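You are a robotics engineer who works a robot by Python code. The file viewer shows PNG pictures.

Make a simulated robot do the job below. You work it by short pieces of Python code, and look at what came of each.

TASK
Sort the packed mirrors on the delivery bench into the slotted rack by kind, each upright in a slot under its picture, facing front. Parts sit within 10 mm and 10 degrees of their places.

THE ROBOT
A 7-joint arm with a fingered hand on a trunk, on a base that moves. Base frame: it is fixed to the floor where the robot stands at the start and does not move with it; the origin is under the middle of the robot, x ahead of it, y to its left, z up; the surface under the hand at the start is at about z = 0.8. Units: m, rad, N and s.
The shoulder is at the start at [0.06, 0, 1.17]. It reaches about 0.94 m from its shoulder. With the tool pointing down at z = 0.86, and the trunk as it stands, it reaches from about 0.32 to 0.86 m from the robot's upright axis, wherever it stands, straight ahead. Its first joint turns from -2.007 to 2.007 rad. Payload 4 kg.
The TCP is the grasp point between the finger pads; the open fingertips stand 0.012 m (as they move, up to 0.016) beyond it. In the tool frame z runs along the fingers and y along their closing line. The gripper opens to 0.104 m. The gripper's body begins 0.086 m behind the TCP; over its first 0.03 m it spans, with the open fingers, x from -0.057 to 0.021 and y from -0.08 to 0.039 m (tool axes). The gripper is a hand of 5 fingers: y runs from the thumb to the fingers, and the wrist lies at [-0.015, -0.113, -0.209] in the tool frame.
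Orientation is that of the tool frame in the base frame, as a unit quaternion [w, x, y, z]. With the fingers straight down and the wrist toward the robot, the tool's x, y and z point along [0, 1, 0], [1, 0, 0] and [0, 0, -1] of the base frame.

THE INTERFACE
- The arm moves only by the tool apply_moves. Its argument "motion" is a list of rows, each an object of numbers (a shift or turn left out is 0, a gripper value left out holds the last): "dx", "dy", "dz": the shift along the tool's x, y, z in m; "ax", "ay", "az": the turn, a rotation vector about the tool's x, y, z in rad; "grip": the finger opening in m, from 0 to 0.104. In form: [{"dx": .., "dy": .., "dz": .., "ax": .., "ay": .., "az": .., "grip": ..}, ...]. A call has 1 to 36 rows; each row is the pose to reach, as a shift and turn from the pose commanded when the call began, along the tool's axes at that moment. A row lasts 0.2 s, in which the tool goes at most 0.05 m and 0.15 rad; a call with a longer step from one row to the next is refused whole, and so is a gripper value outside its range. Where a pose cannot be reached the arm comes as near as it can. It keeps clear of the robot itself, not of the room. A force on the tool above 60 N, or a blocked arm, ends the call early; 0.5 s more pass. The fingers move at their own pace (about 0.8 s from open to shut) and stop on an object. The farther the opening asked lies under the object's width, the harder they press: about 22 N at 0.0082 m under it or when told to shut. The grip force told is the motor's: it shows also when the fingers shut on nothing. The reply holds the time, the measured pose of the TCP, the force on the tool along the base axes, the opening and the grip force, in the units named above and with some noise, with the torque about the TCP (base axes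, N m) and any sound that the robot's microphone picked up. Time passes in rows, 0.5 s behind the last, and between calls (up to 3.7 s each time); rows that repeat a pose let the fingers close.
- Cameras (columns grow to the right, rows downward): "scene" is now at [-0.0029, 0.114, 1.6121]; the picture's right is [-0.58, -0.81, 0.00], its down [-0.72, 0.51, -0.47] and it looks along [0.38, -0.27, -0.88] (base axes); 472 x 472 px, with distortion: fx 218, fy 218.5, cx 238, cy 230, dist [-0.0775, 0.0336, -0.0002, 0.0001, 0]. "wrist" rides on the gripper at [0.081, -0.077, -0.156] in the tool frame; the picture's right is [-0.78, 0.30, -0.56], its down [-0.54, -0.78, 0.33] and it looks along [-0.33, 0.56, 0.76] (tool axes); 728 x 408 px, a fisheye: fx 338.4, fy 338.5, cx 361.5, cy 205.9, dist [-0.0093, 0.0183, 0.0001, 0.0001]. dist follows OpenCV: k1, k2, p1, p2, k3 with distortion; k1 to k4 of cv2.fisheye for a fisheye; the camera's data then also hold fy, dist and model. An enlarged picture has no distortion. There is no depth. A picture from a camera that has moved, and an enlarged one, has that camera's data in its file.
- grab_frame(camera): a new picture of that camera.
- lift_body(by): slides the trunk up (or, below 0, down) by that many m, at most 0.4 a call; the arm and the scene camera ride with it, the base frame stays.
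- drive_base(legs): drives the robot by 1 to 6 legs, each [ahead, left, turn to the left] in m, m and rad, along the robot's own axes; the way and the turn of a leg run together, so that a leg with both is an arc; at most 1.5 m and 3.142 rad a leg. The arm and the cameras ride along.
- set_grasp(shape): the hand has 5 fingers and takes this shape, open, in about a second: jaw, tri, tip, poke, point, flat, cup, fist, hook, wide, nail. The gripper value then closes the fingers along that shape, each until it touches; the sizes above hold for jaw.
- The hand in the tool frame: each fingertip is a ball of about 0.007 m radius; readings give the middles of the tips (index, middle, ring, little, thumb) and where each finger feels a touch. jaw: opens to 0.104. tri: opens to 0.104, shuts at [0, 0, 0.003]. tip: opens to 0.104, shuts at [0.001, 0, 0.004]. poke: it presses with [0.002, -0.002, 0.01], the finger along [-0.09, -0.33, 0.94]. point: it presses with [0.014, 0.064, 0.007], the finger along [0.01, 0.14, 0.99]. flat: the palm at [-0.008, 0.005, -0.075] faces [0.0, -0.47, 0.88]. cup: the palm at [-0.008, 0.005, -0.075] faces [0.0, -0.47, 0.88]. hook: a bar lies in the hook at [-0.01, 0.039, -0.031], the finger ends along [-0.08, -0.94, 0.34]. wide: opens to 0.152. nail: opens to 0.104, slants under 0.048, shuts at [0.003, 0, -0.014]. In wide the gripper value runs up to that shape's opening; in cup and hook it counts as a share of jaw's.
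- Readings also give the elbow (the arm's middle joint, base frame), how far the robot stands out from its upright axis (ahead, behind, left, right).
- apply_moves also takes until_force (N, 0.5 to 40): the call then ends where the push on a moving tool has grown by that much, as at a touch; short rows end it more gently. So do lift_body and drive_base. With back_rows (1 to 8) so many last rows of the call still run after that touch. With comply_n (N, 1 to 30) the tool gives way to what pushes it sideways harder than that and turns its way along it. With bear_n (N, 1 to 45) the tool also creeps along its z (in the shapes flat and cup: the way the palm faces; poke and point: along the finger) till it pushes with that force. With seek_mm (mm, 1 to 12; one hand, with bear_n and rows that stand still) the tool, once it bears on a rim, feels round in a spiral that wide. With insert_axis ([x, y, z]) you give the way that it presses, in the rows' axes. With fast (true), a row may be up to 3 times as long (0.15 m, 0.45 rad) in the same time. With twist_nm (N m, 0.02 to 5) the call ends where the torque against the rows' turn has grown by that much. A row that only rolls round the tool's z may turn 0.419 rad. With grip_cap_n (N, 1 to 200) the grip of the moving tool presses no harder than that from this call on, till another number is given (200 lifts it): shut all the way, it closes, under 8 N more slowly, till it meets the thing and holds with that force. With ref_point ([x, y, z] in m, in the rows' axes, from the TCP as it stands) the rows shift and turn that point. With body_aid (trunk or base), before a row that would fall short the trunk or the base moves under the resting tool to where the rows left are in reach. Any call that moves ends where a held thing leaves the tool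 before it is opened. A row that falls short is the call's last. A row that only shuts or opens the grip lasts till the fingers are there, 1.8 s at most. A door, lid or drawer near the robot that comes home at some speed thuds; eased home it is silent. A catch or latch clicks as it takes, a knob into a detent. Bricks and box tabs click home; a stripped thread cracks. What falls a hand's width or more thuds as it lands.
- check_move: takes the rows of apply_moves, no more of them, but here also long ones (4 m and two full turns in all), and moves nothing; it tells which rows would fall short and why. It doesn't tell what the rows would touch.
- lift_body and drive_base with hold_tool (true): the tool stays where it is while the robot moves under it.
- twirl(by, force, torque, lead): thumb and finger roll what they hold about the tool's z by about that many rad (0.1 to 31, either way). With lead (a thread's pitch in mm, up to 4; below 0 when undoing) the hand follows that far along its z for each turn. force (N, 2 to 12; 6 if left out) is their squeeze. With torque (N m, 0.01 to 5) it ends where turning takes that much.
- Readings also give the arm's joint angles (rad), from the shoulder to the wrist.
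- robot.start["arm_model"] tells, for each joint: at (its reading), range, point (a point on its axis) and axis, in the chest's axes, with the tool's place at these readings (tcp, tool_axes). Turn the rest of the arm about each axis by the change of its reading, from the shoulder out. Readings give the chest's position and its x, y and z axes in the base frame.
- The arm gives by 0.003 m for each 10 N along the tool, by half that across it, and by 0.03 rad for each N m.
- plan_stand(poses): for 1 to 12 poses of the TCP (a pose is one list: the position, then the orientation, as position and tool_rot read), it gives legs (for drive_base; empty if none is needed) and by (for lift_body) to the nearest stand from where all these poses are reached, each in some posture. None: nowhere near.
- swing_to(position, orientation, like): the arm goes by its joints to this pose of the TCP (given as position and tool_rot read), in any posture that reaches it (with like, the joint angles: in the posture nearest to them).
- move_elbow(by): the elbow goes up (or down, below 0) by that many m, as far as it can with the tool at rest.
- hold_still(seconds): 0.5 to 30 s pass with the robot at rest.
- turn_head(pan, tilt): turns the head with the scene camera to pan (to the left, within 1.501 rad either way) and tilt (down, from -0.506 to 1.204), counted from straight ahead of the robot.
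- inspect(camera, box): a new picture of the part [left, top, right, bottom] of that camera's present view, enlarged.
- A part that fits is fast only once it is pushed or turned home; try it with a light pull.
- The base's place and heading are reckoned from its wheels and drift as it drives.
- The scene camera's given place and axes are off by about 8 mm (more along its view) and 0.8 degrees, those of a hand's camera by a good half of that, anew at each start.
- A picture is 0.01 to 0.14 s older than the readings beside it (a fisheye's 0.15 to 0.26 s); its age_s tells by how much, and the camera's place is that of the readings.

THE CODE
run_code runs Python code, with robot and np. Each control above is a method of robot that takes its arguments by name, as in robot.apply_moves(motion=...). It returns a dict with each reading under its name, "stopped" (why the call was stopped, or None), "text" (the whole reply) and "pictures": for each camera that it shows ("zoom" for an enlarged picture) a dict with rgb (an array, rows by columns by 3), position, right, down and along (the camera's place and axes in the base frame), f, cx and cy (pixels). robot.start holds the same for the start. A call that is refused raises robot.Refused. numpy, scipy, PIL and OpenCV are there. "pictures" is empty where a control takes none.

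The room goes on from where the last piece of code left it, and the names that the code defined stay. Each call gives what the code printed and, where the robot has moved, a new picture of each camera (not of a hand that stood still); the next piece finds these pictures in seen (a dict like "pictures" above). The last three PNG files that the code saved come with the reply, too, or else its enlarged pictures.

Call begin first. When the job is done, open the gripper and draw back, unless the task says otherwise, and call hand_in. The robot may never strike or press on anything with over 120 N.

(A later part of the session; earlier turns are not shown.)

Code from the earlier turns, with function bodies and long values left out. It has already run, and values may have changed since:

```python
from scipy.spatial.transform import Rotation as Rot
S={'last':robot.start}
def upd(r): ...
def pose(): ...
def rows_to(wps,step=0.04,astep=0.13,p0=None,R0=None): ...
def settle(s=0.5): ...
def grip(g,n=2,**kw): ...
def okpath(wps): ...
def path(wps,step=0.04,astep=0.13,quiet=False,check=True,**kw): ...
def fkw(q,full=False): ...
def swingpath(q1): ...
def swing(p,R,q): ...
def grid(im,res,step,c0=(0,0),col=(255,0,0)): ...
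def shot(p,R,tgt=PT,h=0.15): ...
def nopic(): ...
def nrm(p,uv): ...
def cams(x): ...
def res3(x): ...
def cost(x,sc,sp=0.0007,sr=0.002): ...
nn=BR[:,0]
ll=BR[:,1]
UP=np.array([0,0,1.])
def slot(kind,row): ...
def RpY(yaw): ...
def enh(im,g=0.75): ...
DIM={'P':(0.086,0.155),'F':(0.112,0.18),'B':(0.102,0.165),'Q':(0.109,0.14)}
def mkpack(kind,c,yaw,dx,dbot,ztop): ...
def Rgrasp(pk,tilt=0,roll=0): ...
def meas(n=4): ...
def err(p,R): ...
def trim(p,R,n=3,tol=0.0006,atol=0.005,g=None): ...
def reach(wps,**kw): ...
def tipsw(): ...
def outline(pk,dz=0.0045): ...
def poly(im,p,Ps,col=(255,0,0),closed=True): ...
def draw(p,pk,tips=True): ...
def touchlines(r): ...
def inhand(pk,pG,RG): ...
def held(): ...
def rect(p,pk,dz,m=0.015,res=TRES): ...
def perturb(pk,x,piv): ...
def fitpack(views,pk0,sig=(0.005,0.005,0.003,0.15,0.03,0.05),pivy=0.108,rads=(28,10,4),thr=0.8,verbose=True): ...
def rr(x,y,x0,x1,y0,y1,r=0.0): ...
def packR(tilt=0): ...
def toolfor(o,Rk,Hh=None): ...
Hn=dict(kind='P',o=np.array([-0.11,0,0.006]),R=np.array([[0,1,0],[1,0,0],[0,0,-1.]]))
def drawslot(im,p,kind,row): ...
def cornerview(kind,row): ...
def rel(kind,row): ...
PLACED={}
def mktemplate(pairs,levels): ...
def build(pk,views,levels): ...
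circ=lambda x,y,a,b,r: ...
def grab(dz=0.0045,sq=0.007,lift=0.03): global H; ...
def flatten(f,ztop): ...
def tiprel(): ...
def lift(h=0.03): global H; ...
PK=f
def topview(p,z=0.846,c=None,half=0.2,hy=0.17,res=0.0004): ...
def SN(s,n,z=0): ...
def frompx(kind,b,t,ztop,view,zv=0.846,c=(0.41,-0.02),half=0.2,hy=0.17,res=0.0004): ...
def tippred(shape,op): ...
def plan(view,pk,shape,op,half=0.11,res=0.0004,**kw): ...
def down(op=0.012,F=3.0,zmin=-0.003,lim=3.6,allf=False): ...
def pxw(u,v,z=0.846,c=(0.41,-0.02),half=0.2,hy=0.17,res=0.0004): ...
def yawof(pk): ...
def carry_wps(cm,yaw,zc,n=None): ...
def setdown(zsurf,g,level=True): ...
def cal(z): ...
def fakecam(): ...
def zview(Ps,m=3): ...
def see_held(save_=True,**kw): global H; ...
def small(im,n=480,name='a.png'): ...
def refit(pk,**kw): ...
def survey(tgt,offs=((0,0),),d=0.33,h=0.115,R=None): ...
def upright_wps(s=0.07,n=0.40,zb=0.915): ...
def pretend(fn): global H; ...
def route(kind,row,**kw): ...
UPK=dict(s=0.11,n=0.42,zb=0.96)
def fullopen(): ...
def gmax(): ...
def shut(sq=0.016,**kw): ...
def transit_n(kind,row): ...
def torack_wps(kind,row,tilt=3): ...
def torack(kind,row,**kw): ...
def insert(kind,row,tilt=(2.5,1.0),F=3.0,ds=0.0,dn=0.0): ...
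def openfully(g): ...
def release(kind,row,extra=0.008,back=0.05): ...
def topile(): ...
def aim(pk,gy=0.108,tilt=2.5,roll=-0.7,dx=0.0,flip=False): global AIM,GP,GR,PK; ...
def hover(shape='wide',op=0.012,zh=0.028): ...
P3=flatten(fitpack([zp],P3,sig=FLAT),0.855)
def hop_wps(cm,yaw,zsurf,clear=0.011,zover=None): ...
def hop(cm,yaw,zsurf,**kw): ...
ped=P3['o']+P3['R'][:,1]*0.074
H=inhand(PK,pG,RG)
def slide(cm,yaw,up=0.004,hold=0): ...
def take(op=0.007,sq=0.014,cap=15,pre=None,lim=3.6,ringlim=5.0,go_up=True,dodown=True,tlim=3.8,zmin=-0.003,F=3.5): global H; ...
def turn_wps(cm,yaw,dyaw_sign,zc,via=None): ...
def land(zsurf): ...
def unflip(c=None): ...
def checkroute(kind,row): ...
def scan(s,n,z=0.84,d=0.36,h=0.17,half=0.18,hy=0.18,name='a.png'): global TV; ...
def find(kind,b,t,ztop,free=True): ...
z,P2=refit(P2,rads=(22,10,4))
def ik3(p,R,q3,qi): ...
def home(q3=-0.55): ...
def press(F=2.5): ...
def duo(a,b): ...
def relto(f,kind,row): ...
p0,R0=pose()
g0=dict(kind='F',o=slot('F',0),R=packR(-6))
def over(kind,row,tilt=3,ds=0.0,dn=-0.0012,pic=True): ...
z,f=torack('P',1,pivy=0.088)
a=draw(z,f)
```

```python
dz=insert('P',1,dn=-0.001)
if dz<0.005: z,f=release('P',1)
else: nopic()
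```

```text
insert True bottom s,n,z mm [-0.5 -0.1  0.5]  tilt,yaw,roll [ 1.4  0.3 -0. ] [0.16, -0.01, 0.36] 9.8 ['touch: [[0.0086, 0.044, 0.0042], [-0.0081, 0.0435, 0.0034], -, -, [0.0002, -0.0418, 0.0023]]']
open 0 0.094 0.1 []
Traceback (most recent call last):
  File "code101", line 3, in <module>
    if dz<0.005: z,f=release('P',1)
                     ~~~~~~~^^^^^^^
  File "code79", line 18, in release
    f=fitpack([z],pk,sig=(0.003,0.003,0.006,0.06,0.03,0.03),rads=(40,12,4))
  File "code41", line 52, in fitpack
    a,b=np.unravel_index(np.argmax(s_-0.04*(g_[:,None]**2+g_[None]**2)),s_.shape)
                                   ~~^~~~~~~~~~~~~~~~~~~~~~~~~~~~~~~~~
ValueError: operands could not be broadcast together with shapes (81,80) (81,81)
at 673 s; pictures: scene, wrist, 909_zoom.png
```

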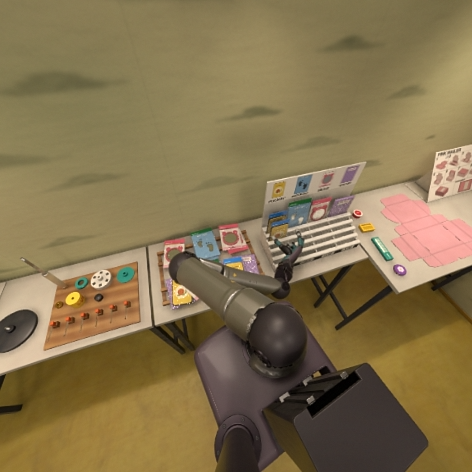

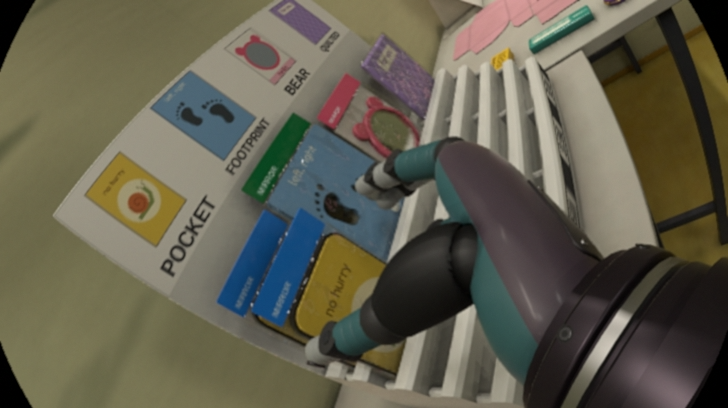

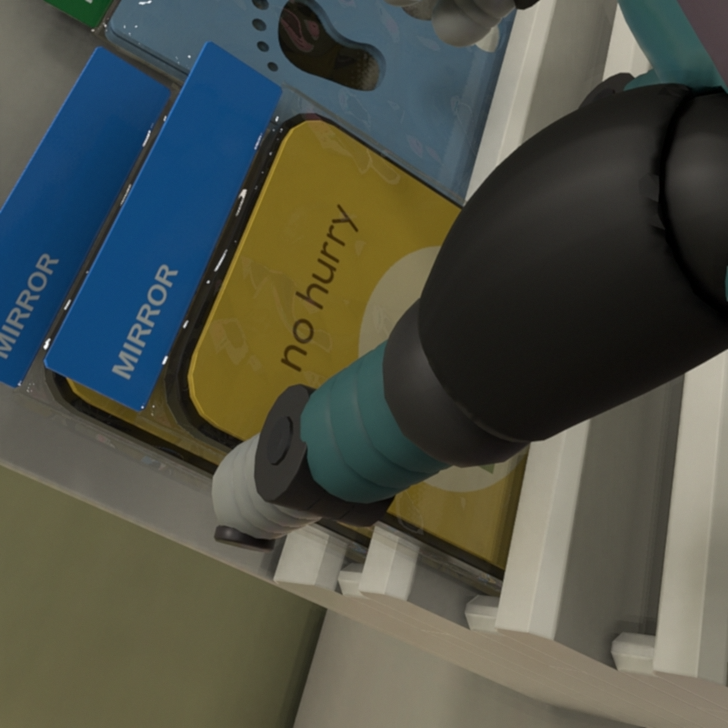

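```python
def checkplaced(kind,row,tilt=0):
    pk=dict(kind=kind,o=slot(kind,row),R=packR(tilt));PLACED[kind,row]=pk
    z=zview(outline(pk),m=12)
    f=fitpack([z],pk,sig=(0.003,0.003,0.006,0.06,0.03,0.03),rads=(32,12,4))
    print('placed',kind,row,end=' ');relto(f,kind,row);PLACED[kind,row]=f
    small(draw(z,f,False),420);return z,f
def release(kind,row,extra=0.006,back=0.05):
    w_=DIM[kind][0]
    r=openfully(w_+extra)
    if r['grip_force']>1.5: raise RuntimeError('not open')
    p0,R0=pose()
    r=path([(p0-nn*0.016,R0)],step=0.004,check=False,quiet=True,until_force=3.0)
    r=path([(p0-nn*back+UP*0.035,R0)],step=0.015,check=False,quiet=True);settle()
    return checkplaced(kind,row)
checkplaced('P',1)
topile();home()
v=scan(-0.04,0.46,z=0.833,half=0.16,hy=0.14,h=0.17,d=0.34)
```

```text
fit inl 130/159 yrange 31.0 145.0 d mm [0.1 1.  1.3] deg [ 0.5 -0.9  0.3] sd [0.28 0.34 0.08]
placed P 1 bottom s,n,z [ 0.7 -0.3  1. ] [ 0.5 -0.9  0.3]
[-0.504, 0.724, -0.567, 1.745, -0.08, 0.859, 1.84]
[-0.51, 0.909, -0.51, 1.634, -0.019, 0.819, 1.908]
at 679 s; pictures: scene, wrist, a.png
```

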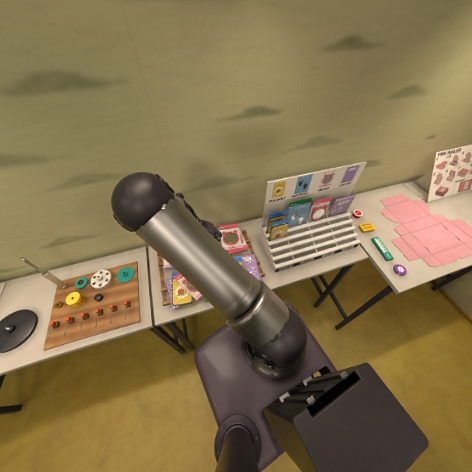

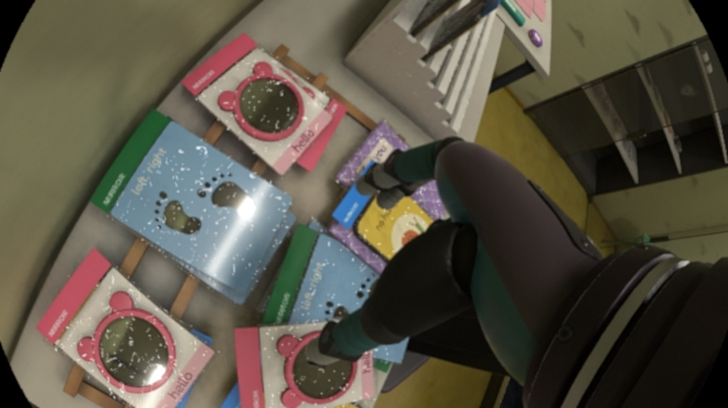

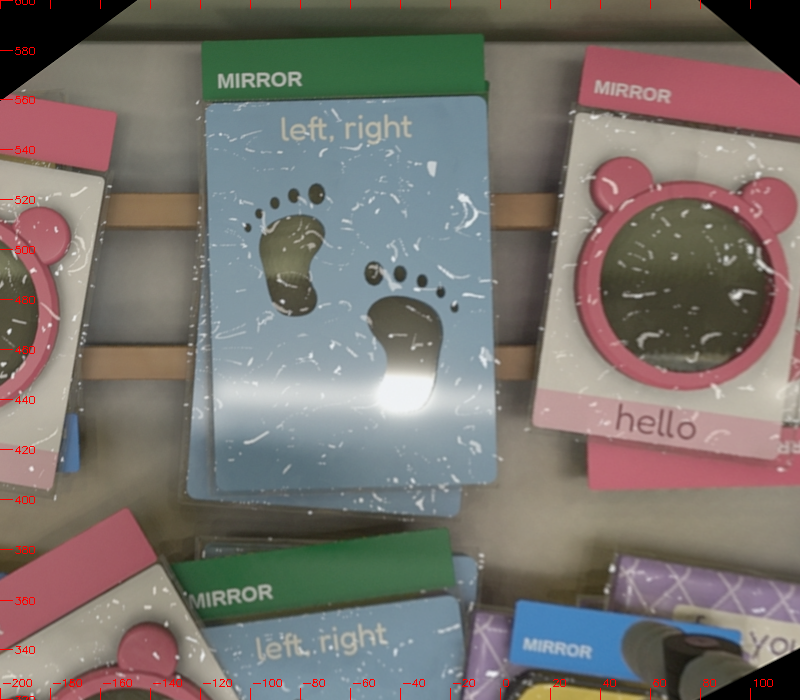

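```python
pk=find('F',(356,489),(343,38),0.837)
imp=plan(v,pk,'wide',0.118,gy=0.083,tilt=2.0,roll=-0.5,dx=-0.0005)
z=hover(op=0.008)
duo(imp,draw(z,PK))
print(okpath(pretend(lambda:hop_wps(ped+P3['R'][:,1]*0.008,P3['yaw'],0.855))))
down(op=0.005,F=4,zmin=-0.002)
```

```text
fit inl 258/284 yrange 7.0 171.0 d mm [-0.1 -0.3  0.9] deg [ 0.   0.3 -0.1] sd [0.22 0.25 0.04]
corner z [0.8381 0.8376 0.8377 0.8382]
fit inl 265/284 yrange 7.0 171.0 d mm [0.1 0.1 0.2] deg [ 0.  0. -0.] sd [0.04 0.04 0.03]
centre s,n -0.0604 0.4949 yaw -8.3
cam n 0.561 wrist [0.4851 0.0937 1.0399]
[-0.447, 1.457, -0.562, 1.056, -0.047, 0.93, 2.061]
fit inl 178/189 yrange 46.0 171.0 d mm [-0.1 -0.4  0. ] deg [ 0. -0.  0.] sd [0.04 0.04 0.04]
(True, 'every row is in reach')
trim 1 [-0.5 -0.9  0.8] [-0.06  0.11 -0.22]
down [-0.9 -1.5 -1.7] [0.11, 0.06, 0.07] [] [[66.7, 88.5, -0.2], [67.3, 70.7, -1.4], [68.1, 55.6, 0.6], [-64.6, 82.3, -0.2]]
at 689 s; pictures: scene, wrist, a.png
```

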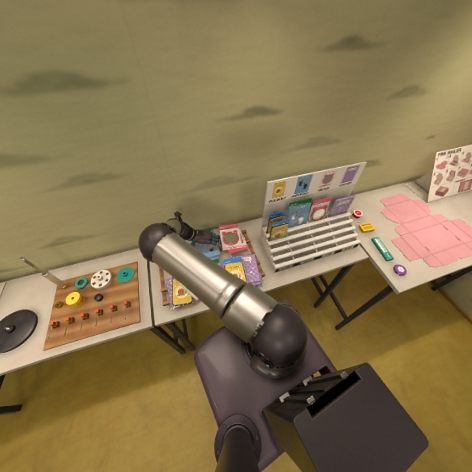

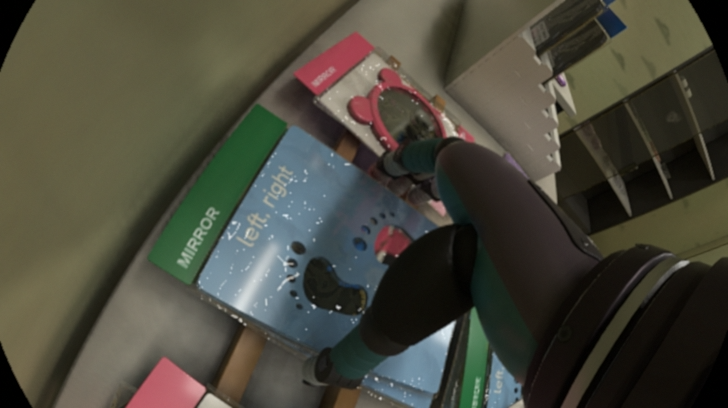

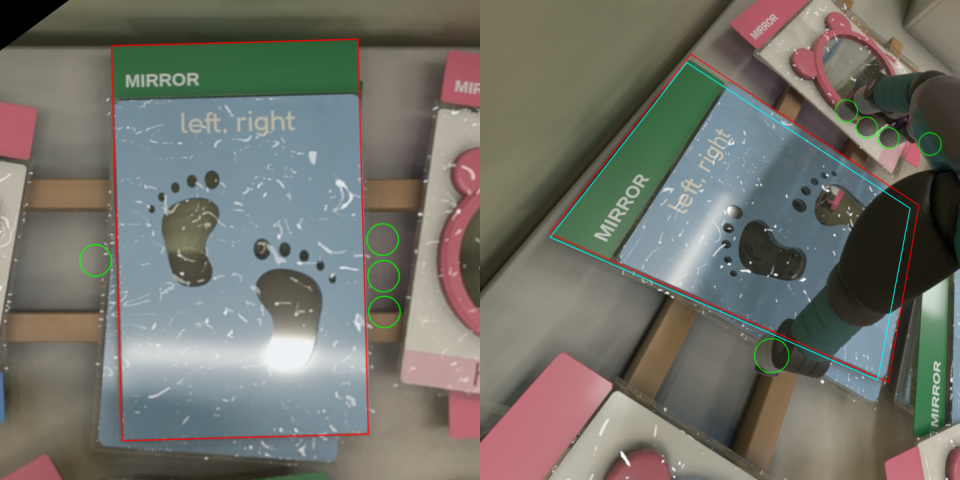

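```python
p0,R0=pose();path([(p0+UP*0.0012,R0)]*2,check=False,quiet=True)
take(op=0.005,sq=0.013,cap=9,go_up=False,dodown=False)
def q_(): 
    z,f=see_held(save_=False,rads=(14,4),pivy=0.083,verbose=False);r=S['last'];print('   t',r['t'],r['grip_force'],r['width'],r['mean force'][2],(np.array(r['fingertips'])[[0,1,2,4],1:]*1000).round(1).tolist())
q_();settle(4);q_()
p0,R0=pose()
r=path([(p0-nn*0.03+UP*0.012,R0),(p0+UP*0.004,R0),(p0-nn*0.03+UP*0.012,R0),(p0+UP*0.004,R0)],step=0.008,check=False,quiet=True);q_()
nopic()
```

```text
shut 0.1132 8.7 [0.05, 0.24, 0.98] ['touch: [[0.0059, 0.0576, -0.0016], [-0.0111, 0.0567, 0.0021], [-0.027, 0.0568, -0.0017], -, [0.0015, -0.0564, -0.0023]]'] [[63.3, 90.1, 0.9], [62.2, 72.8, -1.9], [61.8, 57.2, 0.6], [-61.1, 85.2, 0.3]]
lift 0.1128 9.0 ['touch: [[0.0065, 0.0583, -0.0022], [-0.0108, 0.0583, 0.003], [-0.0269, 0.0568, -0.0023], -, [-0.0007, -0.0547, -0.0018]]']
H [-84.6   0.9  -0.9] sag -1.2 tips over mid [ 0.9 -1.6  1.9  0.5]
   t 693.3 9.6 0.1124 -1.06 [[63.7, 0.1], [62.6, 2.2], [63.1, -1.6], [-60.7, 0.3]]
H [-84.7   0.9  -2.5] sag -2.6 tips over mid [ 0.7 -1.2  1.3  0.8]
   t 697.8 9.3 0.1117 -0.8 [[61.5, 1.0], [62.6, 2.2], [61.9, -1.1], [-60.7, 0.3]]
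H [-84.4   0.6  -3.9] sag -3.5 tips over mid [ 1.1 -0.5  2.2  0.6]
   t 702.1 9.0 0.1117 -0.84 [[61.5, 1.0], [63.0, 1.7], [63.6, -2.1], [-60.7, 0.3]]
at 702 s; pictures: scene, wrist, n.png
```

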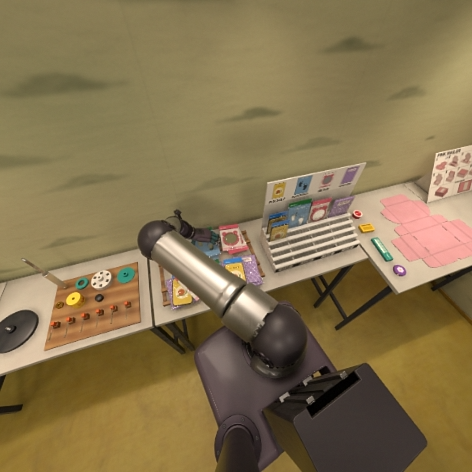

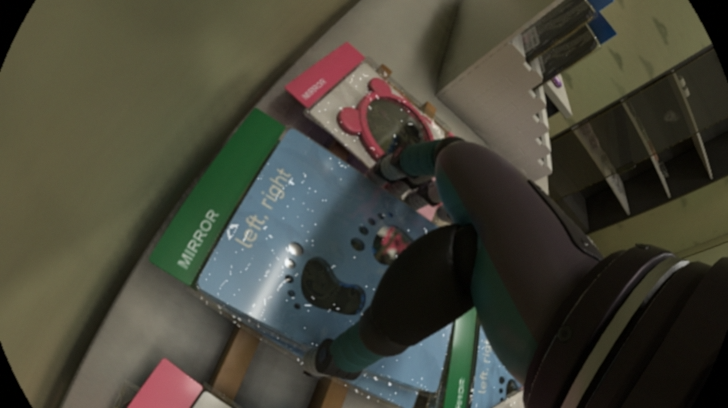

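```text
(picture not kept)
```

```python
p4,R4=toolfor(slot('F',1),packR(2));ok,t=okpath(upright_wps(**UPK)+torack_wps('F',1)+[(p4,R4)]);print(t);assert ok
r=path(upright_wps(**UPK),step=0.025,astep=0.14,check=False);print(r['joint angles'],r['grip_force'])
z,f=torack('F',1,pivy=0.085);a=draw(z,f)
im=over('F',1,tilt=5.5)
duo(a,im);print(S['last']['grip_force'],touchlines(S['last']))
```

```text
every row is in reach
t 706.6 pos [ 0.3886 -0.1801  1.0442] q [ 0.067  0.666 -0.057  0.741] F [-0.6, -0.2, -0.8] w 0.1123 gf 9.0 stop None
[-0.888, 1.82, -0.857, 1.976, 1.379, -0.771, 2.29] 9.0
t 710.3 pos [ 0.2656 -0.4317  1.0107] q [ 0.069  0.662 -0.061  0.744] F [0.2, 0.2, -1.4] w 0.1128 gf 9.3 stop None
[0.035, 1.979, -0.949, 1.785, 0.819, -1.337, 2.717] [0.2415, -0.01, 1.123] ['touch: [[0.0058, 0.0572, 0.0001], [-0.0114, 0.0571, 0.002], [-0.0272, 0.0571, -0.0015], -, [0.0005, -0.056, -0.0013]]']
fit inl 229/233 yrange 69.0 171.0 d mm [ 0.1 -0.3 -0.6] deg [-0.1  0.2  0. ] sd [0.13 0.14 0.05]
H [-84.7   0.7  -3.4] sag -3.6 tips over mid [ 2.  -0.4  2.2  1. ]
trim 0 [ 0.7 -0.5  0.4] [ 0.07  0.   -0.03]
bottom s,n,z mm [-0.3 -1.9 41.6]  tilt,yaw,roll [5.5 0.  0.1]
8.6 ['touch: [[0.0058, 0.0566, 0.0005], [-0.011, 0.0568, 0.0023], [-0.0273, 0.0569, -0.0015], -, [-0.0004, -0.0557, -0.0012]]']
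at 714 s; pictures: scene, wrist, a.png
```

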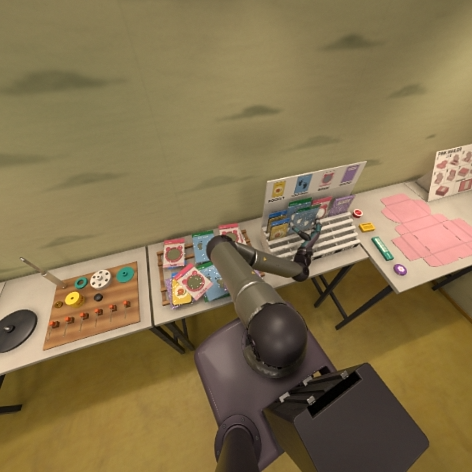

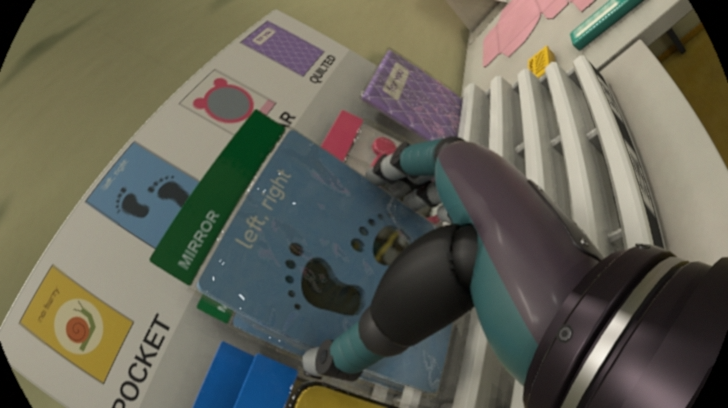

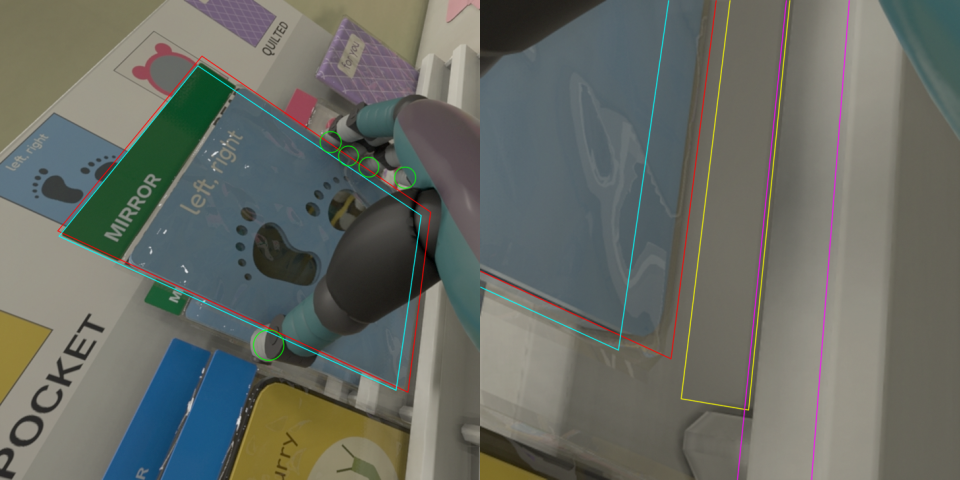

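```python
dz=insert('F',1,tilt=(4.5,1.8),dn=-0.0005)
if dz<0.008: z,f=release('F',1,extra=0.004)
else: nopic()
```

```text
insert True bottom s,n,z mm [-0.2  0.6 -2.3]  tilt,yaw,roll [2.2 0.  0. ] [0.27, -0.5, 0.11] 9.4 ['touch: [[0.0063, 0.0574, -0.0007], [-0.011, 0.0568, 0.0015], [-0.0268, 0.0566, -0.0022], [-0.0483, 0.0546, -0.0221], [0.0001, -0.0564, -0.0011]]']
open 0 0.1165 0.1 ['touch: [-, -, -, [-0.0479, 0.0552, -0.0216], [0.0024, -0.0634, -0.0018]]']
fit inl 191/196 yrange 77.0 171.0 d mm [ 2.  -0.2 12.3] deg [ 6.7  0.  -0. ] sd [0.15 0.16 0.05]
placed F 1 bottom s,n,z [2.  0.4 0.5] [ 6.7  0.  -0. ]
at 723 s; pictures: scene, wrist, a.png
```

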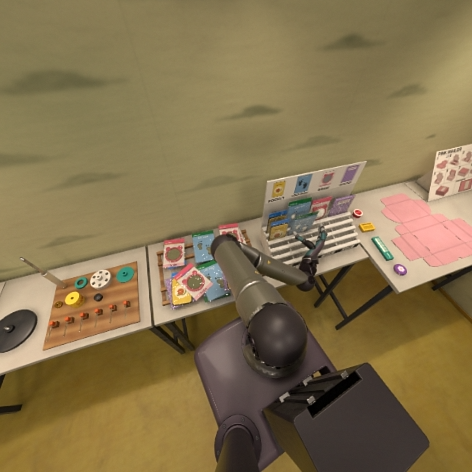

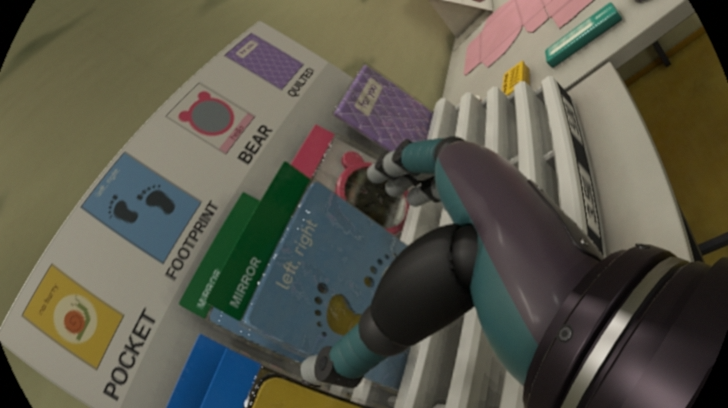

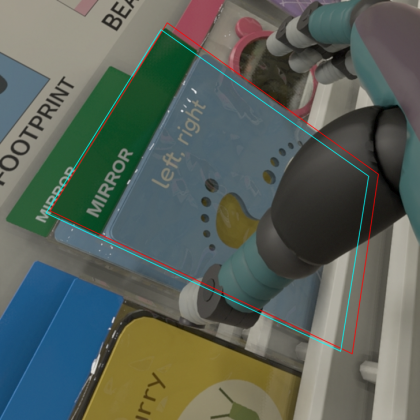

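```python
def nudge(kind,row,h=0.115,extra=0.002):
    Rn=packR(-4)@Hn['R'].T;p0,R0=pose()
    pT=slot(kind,row)+UP*h+nn*(-0.0045-0.012+extra)
    r=path([(pT-nn*0.034,Rn,0.05)]*2,step=0.015,check=False,quiet=True,until_force=3.0);grip(0.05)
    r=upd(robot.apply_moves(motion=rows_to([(pT-nn*0.014,Rn)],step=0.005)+rows_to([(pT,Rn)],step=0.002,p0=pT-nn*0.014,R0=Rn)[:0],until_force=2.0))
    r=upd(robot.apply_moves(motion=rows_to([(pT,Rn)],step=0.002),until_force=2.0));r=settle()
    print('nudge',((pose()[0]-pT)@nn*1000).round(1),r['mean force'],touchlines(r))
    p0,R0=pose();path([(p0-nn*0.008,R0),(p0-nn*0.04+UP*0.012,R0,min(DIM[kind][0],gmax()))],step=0.008,check=False,quiet=True);settle()
    return checkplaced(kind,row)
z,f=nudge('F',1)
```

```text
nudge -0.3 [-0.05, 0.24, 0.23] []
fit inl 196/196 yrange 73.0 171.0 d mm [ 2.1 -1.1  0. ] deg [ 0.   0.1 -0.1] sd [0.15 0.15 0.04]
placed F 1 bottom s,n,z [ 2.   0.  -1.1] [ 0.   0.1 -0.1]
at 731 s; pictures: scene, wrist, a.png
```

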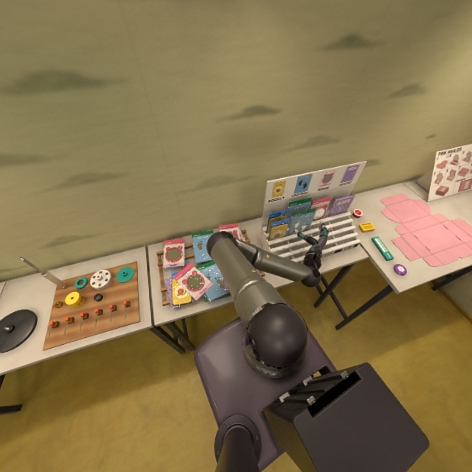

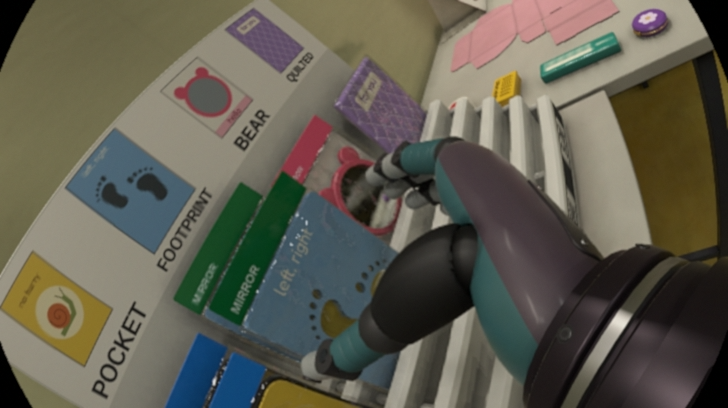

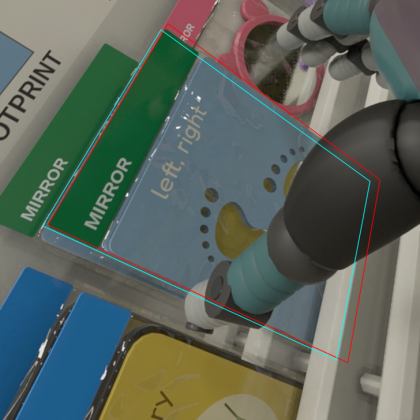

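```python
topile();home()
v=scan(-0.14,0.31,z=0.838,half=0.17,hy=0.14,h=0.17,d=0.34)
```

```text
[-0.52, 0.724, -0.581, 1.747, -0.08, 0.857, 1.847]
[-0.939, 0.757, -0.522, 1.944, 0.012, 0.791, 2.232]
at 739 s; pictures: scene, wrist, a.png
```

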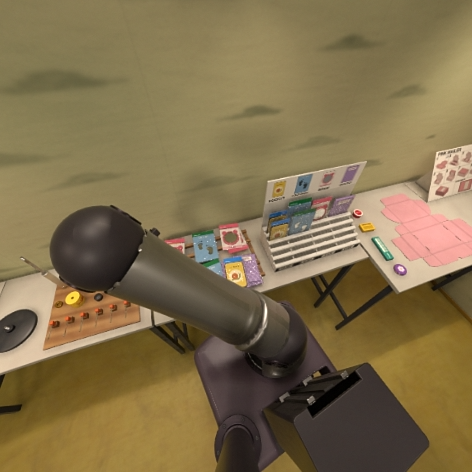

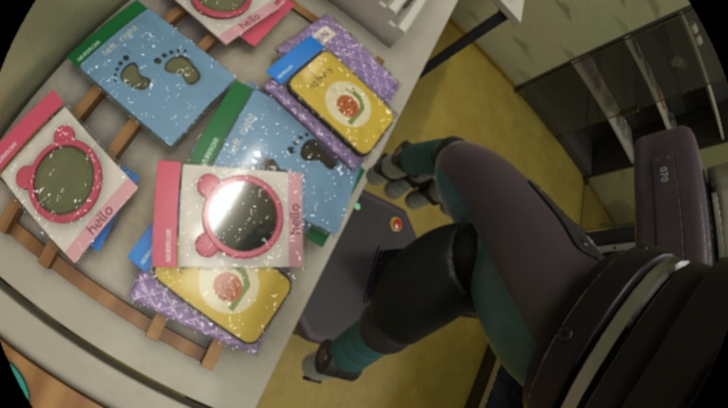

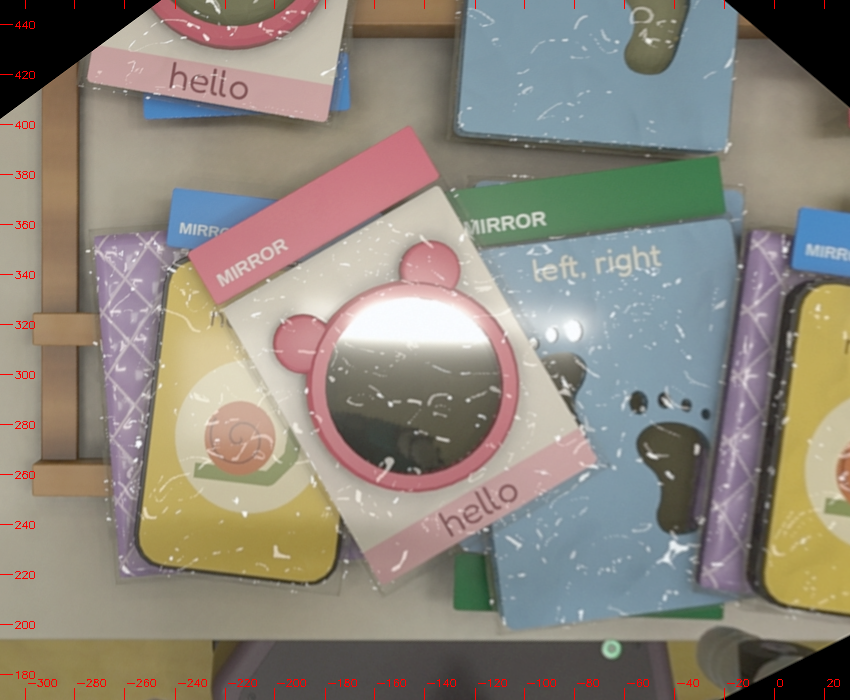

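```python
def finish(kind,row,pivy,etilt=5.0,ftilt=1.2,extra=0.005):
    z,f=torack(kind,row,pivy=pivy);a=draw(z,f)
    if f['inl']<40: small(a);raise RuntimeError('poor in-hand fit')
    im=over(kind,row,tilt=etilt);duo(a,im)
    dz=insert(kind,row,tilt=(0.7*etilt+0.3*ftilt,ftilt),dn=-0.0005)
    if dz>0.008: raise RuntimeError('not down')
    z,f=release(kind,row,extra=extra)
    tl=np.degrees(Rot.from_matrix(packR(0).T@f['R']).as_rotvec())[0]
    if tl>3: z,f=nudge(kind,row)
    duo(im,draw(z,f,False))
pk=find('B',(490,524),(299,190),0.846)
aim(pk,gy=0.081,tilt=-3,roll=-1.0,dx=0.0005)
z=hover('tri',op=0.012)
assert checkroute('B',1)
take(op=0.006,sq=0.014,cap=10,F=4.5)
finish('B',1,0.081)
```

```text
fit inl 234/273 yrange 4.0 145.0 d mm [ 0.1 -2.6 -0.5] deg [-0.3 -0.1  0.4] sd [0.23 0.25 0.03]
corner z [0.846  0.8461 0.8454 0.8452]
fit inl 229/271 yrange 4.0 145.0 d mm [-0. -0. -0.] deg [ 0. -0.  0.] sd [0.04 0.04 0.03]
centre s,n -0.1526 0.3067 yaw 20.4
open [ 0.0592  0.0596 -0.0594]
[-0.929, 1.229, -0.511, 1.717, -0.257, 0.529, 2.114]
fit inl 72/139 yrange 16.0 145.0 d mm [-1.9  1.1  0. ] deg [-0. -0. -0.] sd [0.04 0.04 0.07]
every row is in reach
trim 1 [0.8 1.3 0.2] [ 0.1  -0.07 -0.24]
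down [-0.4  2.2  5.2] [-0.07, 0.1, 0.37] ['touch: [-, [-0.0035, 0.0628, 0.0119], -, -, -]'] [[57.6, 89.9, 2.8], [57.9, 72.1, 2.4], [-9.7, 58.8, 62.4], [-61.1, 80.6, 1.4]]
shut 0.0967 9.8 [-0.08, 0.13, 2.0] ['touch: [[0.0077, 0.0517, 0.0013], [-0.0093, 0.0524, 0.0044], -, -, [0.0003, -0.0499, 0.0]]'] [[56.8, 88.0, 3.6], [57.2, 71.4, 2.1], [-7.8, 59.7, 69.2], [-55.9, 80.3, 2.1]]
lift 0.0967 9.9 ['touch: [[0.0074, 0.0511, 0.0029], [-0.0095, 0.0519, 0.0039], -, -, [-0.0006, -0.0503, 0.0022]]']
t 759.5 pos [ 0.3846 -0.1762  1.0387] q [ 0.065  0.702 -0.063  0.706] F [-0.6, 0.0, -0.5] w 0.0955 gf 9.7 stop None
[-0.929, 1.799, -0.885, 2.032, 1.271, -0.67, 2.321] 9.7 ['touch: [[0.0083, 0.0512, 0.0026], [-0.0087, 0.0506, 0.004], -, -, [-0.0005, -0.0506, 0.0024]]']
t 764.3 pos [ 0.2391 -0.55    1.0043] q [ 0.062  0.704 -0.069  0.704] F [0.2, 0.2, 0.3] w 0.0961 gf 9.6 stop None
[0.435, 1.883, -1.066, 1.543, 0.461, -1.339, 2.649] [0.2181, -0.1399, 1.1553] ['touch: [[0.008, 0.0511, 0.0045], [-0.0087, 0.0516, 0.0039], -, -, [-0.0004, -0.0512, 0.0017]]']
fit inl 56/78 yrange 51.0 145.0 d mm [ 0.  -2.8 -1.2] deg [-2.6 -0.6 -0. ] sd [0.3  0.43 0.12]
H [-82.9   0.5   7.1] sag 0.2 tips over mid [ 2.5  2.2 71.7  5. ]
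trim 0 [ 0.4 -0.  -0.9] [ 0.15 -0.    0.35]
bottom s,n,z mm [ 0.3 -1.6 42.9]  tilt,yaw,roll [ 5.  -0.3  0.2]
insert True bottom s,n,z mm [0.3 1.  0.1]  tilt,yaw,roll [1.6 0.4 0.2] [-0.98, 0.73, 1.43] 9.5 ['touch: [[0.008, 0.0509, 0.004], [-0.0097, 0.0505, 0.005], -, -, [0.0005, -0.0527, 0.0027]]']
open 0 0.1031 0.2 ['touch: [-, -, -, -, [0.0015, -0.0603, 0.0074]]']
fit inl 66/83 yrange 39.0 145.0 d mm [-2.5  1.5  0.8] deg [ 0.5  0.6 -0.3] sd [0.33 0.25 0.08]
placed B 1 bottom s,n,z [-3.2  0.1  1.5] [ 0.5  0.6 -0.3]
at 777 s; pictures: scene, wrist, a.png
```

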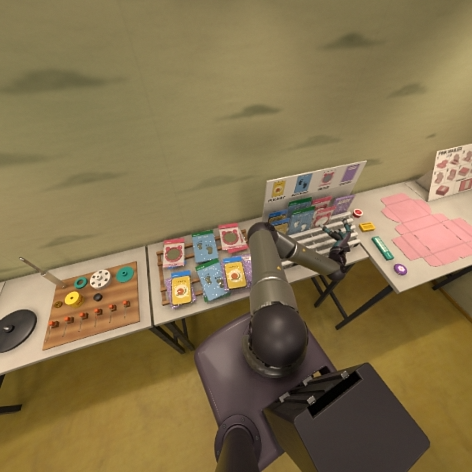

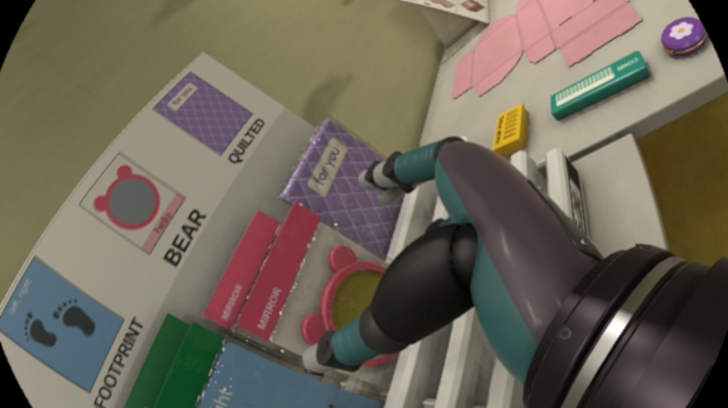

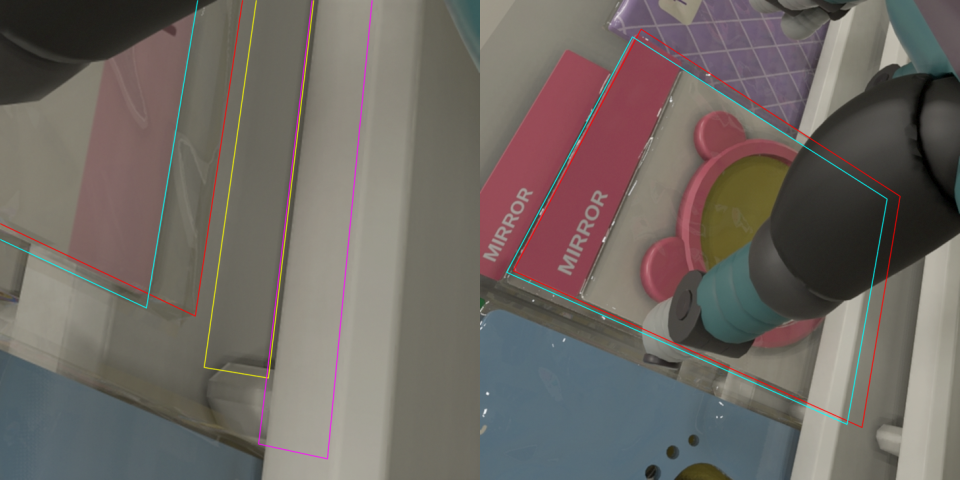

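```python
topile();home()
aim(P3,gy=0.088,tilt=-1,roll=-0.7)
z=hover('tri',op=0.012);small(draw(z,PK),400)
assert checkroute('P',2)
take(op=0.010,sq=0.014,cap=10)
finish('P',2,0.088,etilt=3,extra=0.008)
```

```text
[-0.625, 0.777, -0.74, 1.747, 0.089, 0.867, 1.707]
[-0.639, 1.264, -0.67, 1.833, 0.19, 0.553, 1.948]
fit inl 188/194 yrange 4.0 145.0 d mm [-0.6 -0.5 -0.2] deg [ 0.1  0.  -0.1] sd [0.04 0.04 0.04]
every row is in reach
trim 0 [0.7 0.3 0.1] [-0.21 -0.02 -0.24]
down [-0.9 -0.   4.8] [0.09, -0.31, 1.87] ['touch: [-, -, -, -, [-0.0003, -0.0564, 0.0093]]'] [[55.4, 96.0, 0.6], [55.1, 77.7, 1.3], [-7.1, 62.9, 60.1], [-55.5, 87.8, 1.9]]
shut 0.0866 9.8 [-0.07, -0.57, 5.16] ['touch: [[0.0091, 0.0459, 0.0045], [-0.0054, 0.0514, 0.01], -, -, [0.0009, -0.0479, 0.0071]]'] [[49.3, 95.3, -0.0], [51.4, 77.2, 0.7], [-4.7, 63.4, 69.5], [-47.4, 86.9, 0.7]]
lift 0.086 10.1 ['touch: [[0.0085, 0.0443, 0.0027], [-0.009, 0.0437, 0.0036], -, -, [0.0009, -0.0425, 0.0019]]']
t 801.8 pos [ 0.3856 -0.1785  1.0461] q [ 0.06   0.694 -0.06   0.715] F [0.1, -0.3, 0.0] w 0.0858 gf 10.6 stop None
[-0.946, 1.831, -0.915, 2.044, 1.251, -0.654, 2.389] 10.6 ['touch: [[0.0093, 0.0447, 0.0032], [-0.0091, 0.0439, 0.0035], -, -, [-0.0007, -0.042, 0.0018]]']
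t 804.4 pos [ 0.2525 -0.3164  0.9936] q [ 0.06   0.689 -0.062  0.719] F [-0.3, 0.6, -0.8] w 0.0858 gf 10.2 stop None
[-0.342, 1.993, -0.74, 2.044, 0.988, -1.3, 2.723] [0.2214, 0.1129, 1.1157] ['touch: [[0.0069, 0.0442, 0.0027], [-0.0086, 0.0435, 0.0038], -, -, [0.0009, -0.0428, 0.0019]]']
fit inl 189/225 yrange 12.0 145.0 d mm [ 2.4 -1.6 -0.5] deg [ 0.   0.6 -0. ] sd [0.22 0.19 0.07]
H [-88.3   2.6   6.3] sag 1.1 tips over mid [ 0.9  1.3 69.9 -0.6]
trim 0 [ 0.2 -0.8 -1.1] [0.5  0.03 0.44]
bottom s,n,z mm [ 0.1 -1.4 43.2]  tilt,yaw,roll [ 3.1 -0.4  0.5]
insert True bottom s,n,z mm [-0.9 -0.9 -1.3]  tilt,yaw,roll [ 1.4  0.7 -0.2] [0.13, 0.0, -0.46] 10.3 ['touch: [[0.0083, 0.0448, 0.0022], [-0.0084, 0.0429, 0.0038], -, -, [-0.0003, -0.0421, 0.0024]]']
open 0 0.0964 0.1 []
fit inl 136/170 yrange 35.0 145.0 d mm [-1.  -0.2 -0.2] deg [-0.   0.7  0.3] sd [0.28 0.33 0.07]
placed P 2 bottom s,n,z [-0.4  0.2 -0.2] [-0.   0.7  0.3]
at 818 s; pictures: scene, wrist, a.png
```

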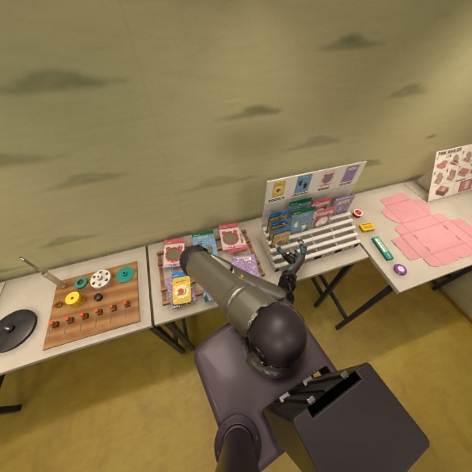

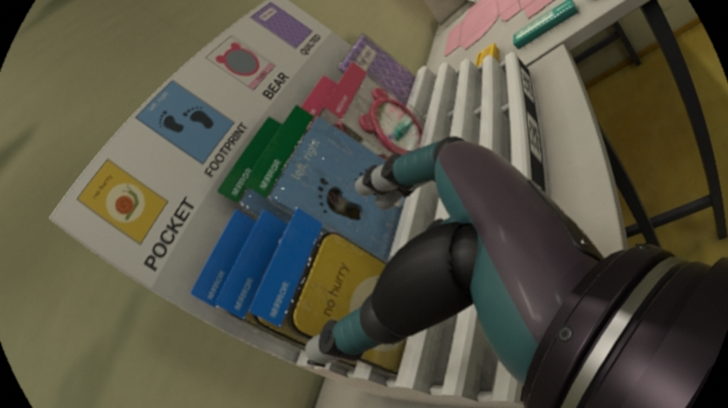

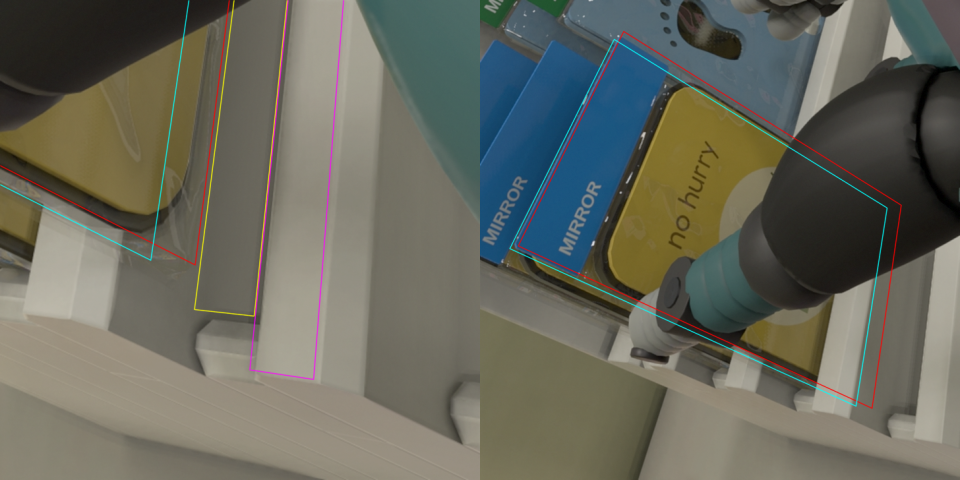

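```python
topile();home()
v=scan(0.03,0.31,z=0.84,half=0.17,hy=0.13,h=0.17,d=0.34)
```

```text
[-0.532, 0.724, -0.606, 1.744, -0.045, 0.867, 1.81]
[-0.665, 0.663, -0.66, 2.218, -0.07, 0.485, 1.902]
at 825 s; pictures: scene, wrist, a.png
```

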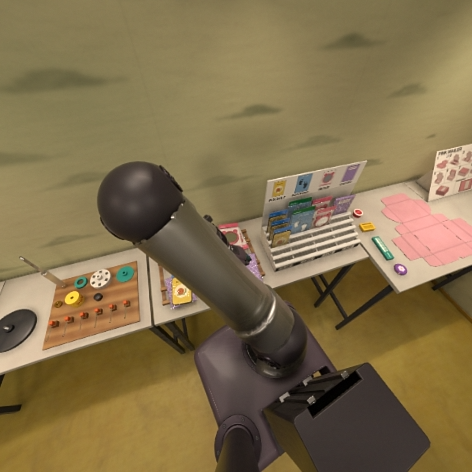

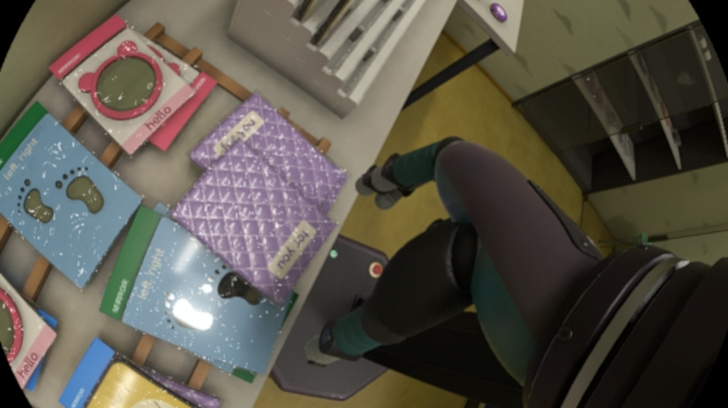

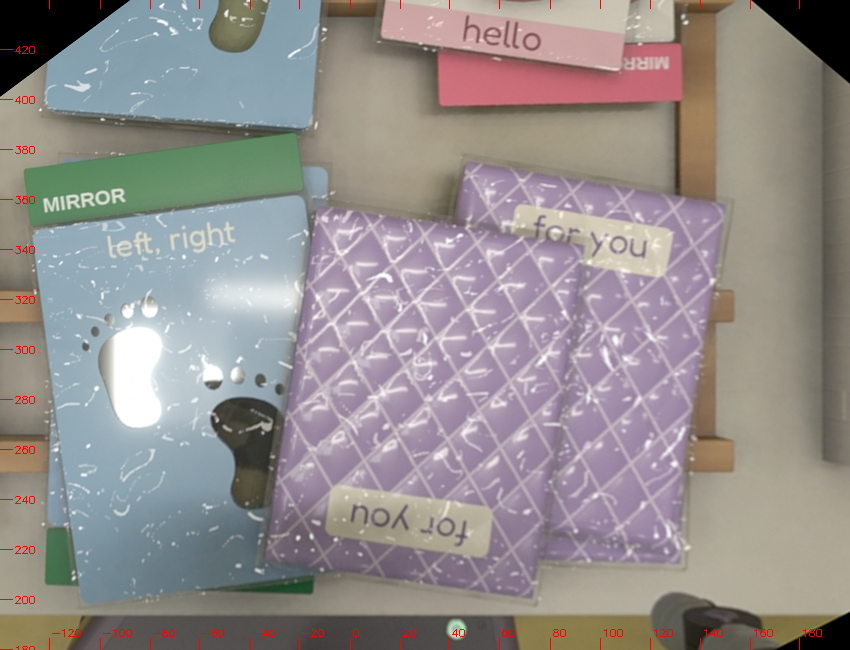

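```python
Q2=find('Q',(449,224),(401,584),0.846)
v=scan(-0.2,0.36,z=0.835,half=0.13,hy=0.17,h=0.16,d=0.35)
```

```text
fit inl 209/212 yrange 4.0 136.0 d mm [ 0.9 -0.2 -0.2] deg [-0.2 -0.1 -1. ] sd [0.22 0.21 0.05]
corner z [0.8462 0.8463 0.8458 0.8456]
fit inl 209/212 yrange 4.0 136.0 d mm [ 0. -0. -0.] deg [-0. -0. -0.] sd [0.04 0.04 0.03]
centre s,n 0.0291 0.2792 yaw 161.6
[-0.922, 0.876, -0.515, 1.655, 0.07, 0.974, 2.215]
at 827 s; pictures: scene, wrist, a.png
```

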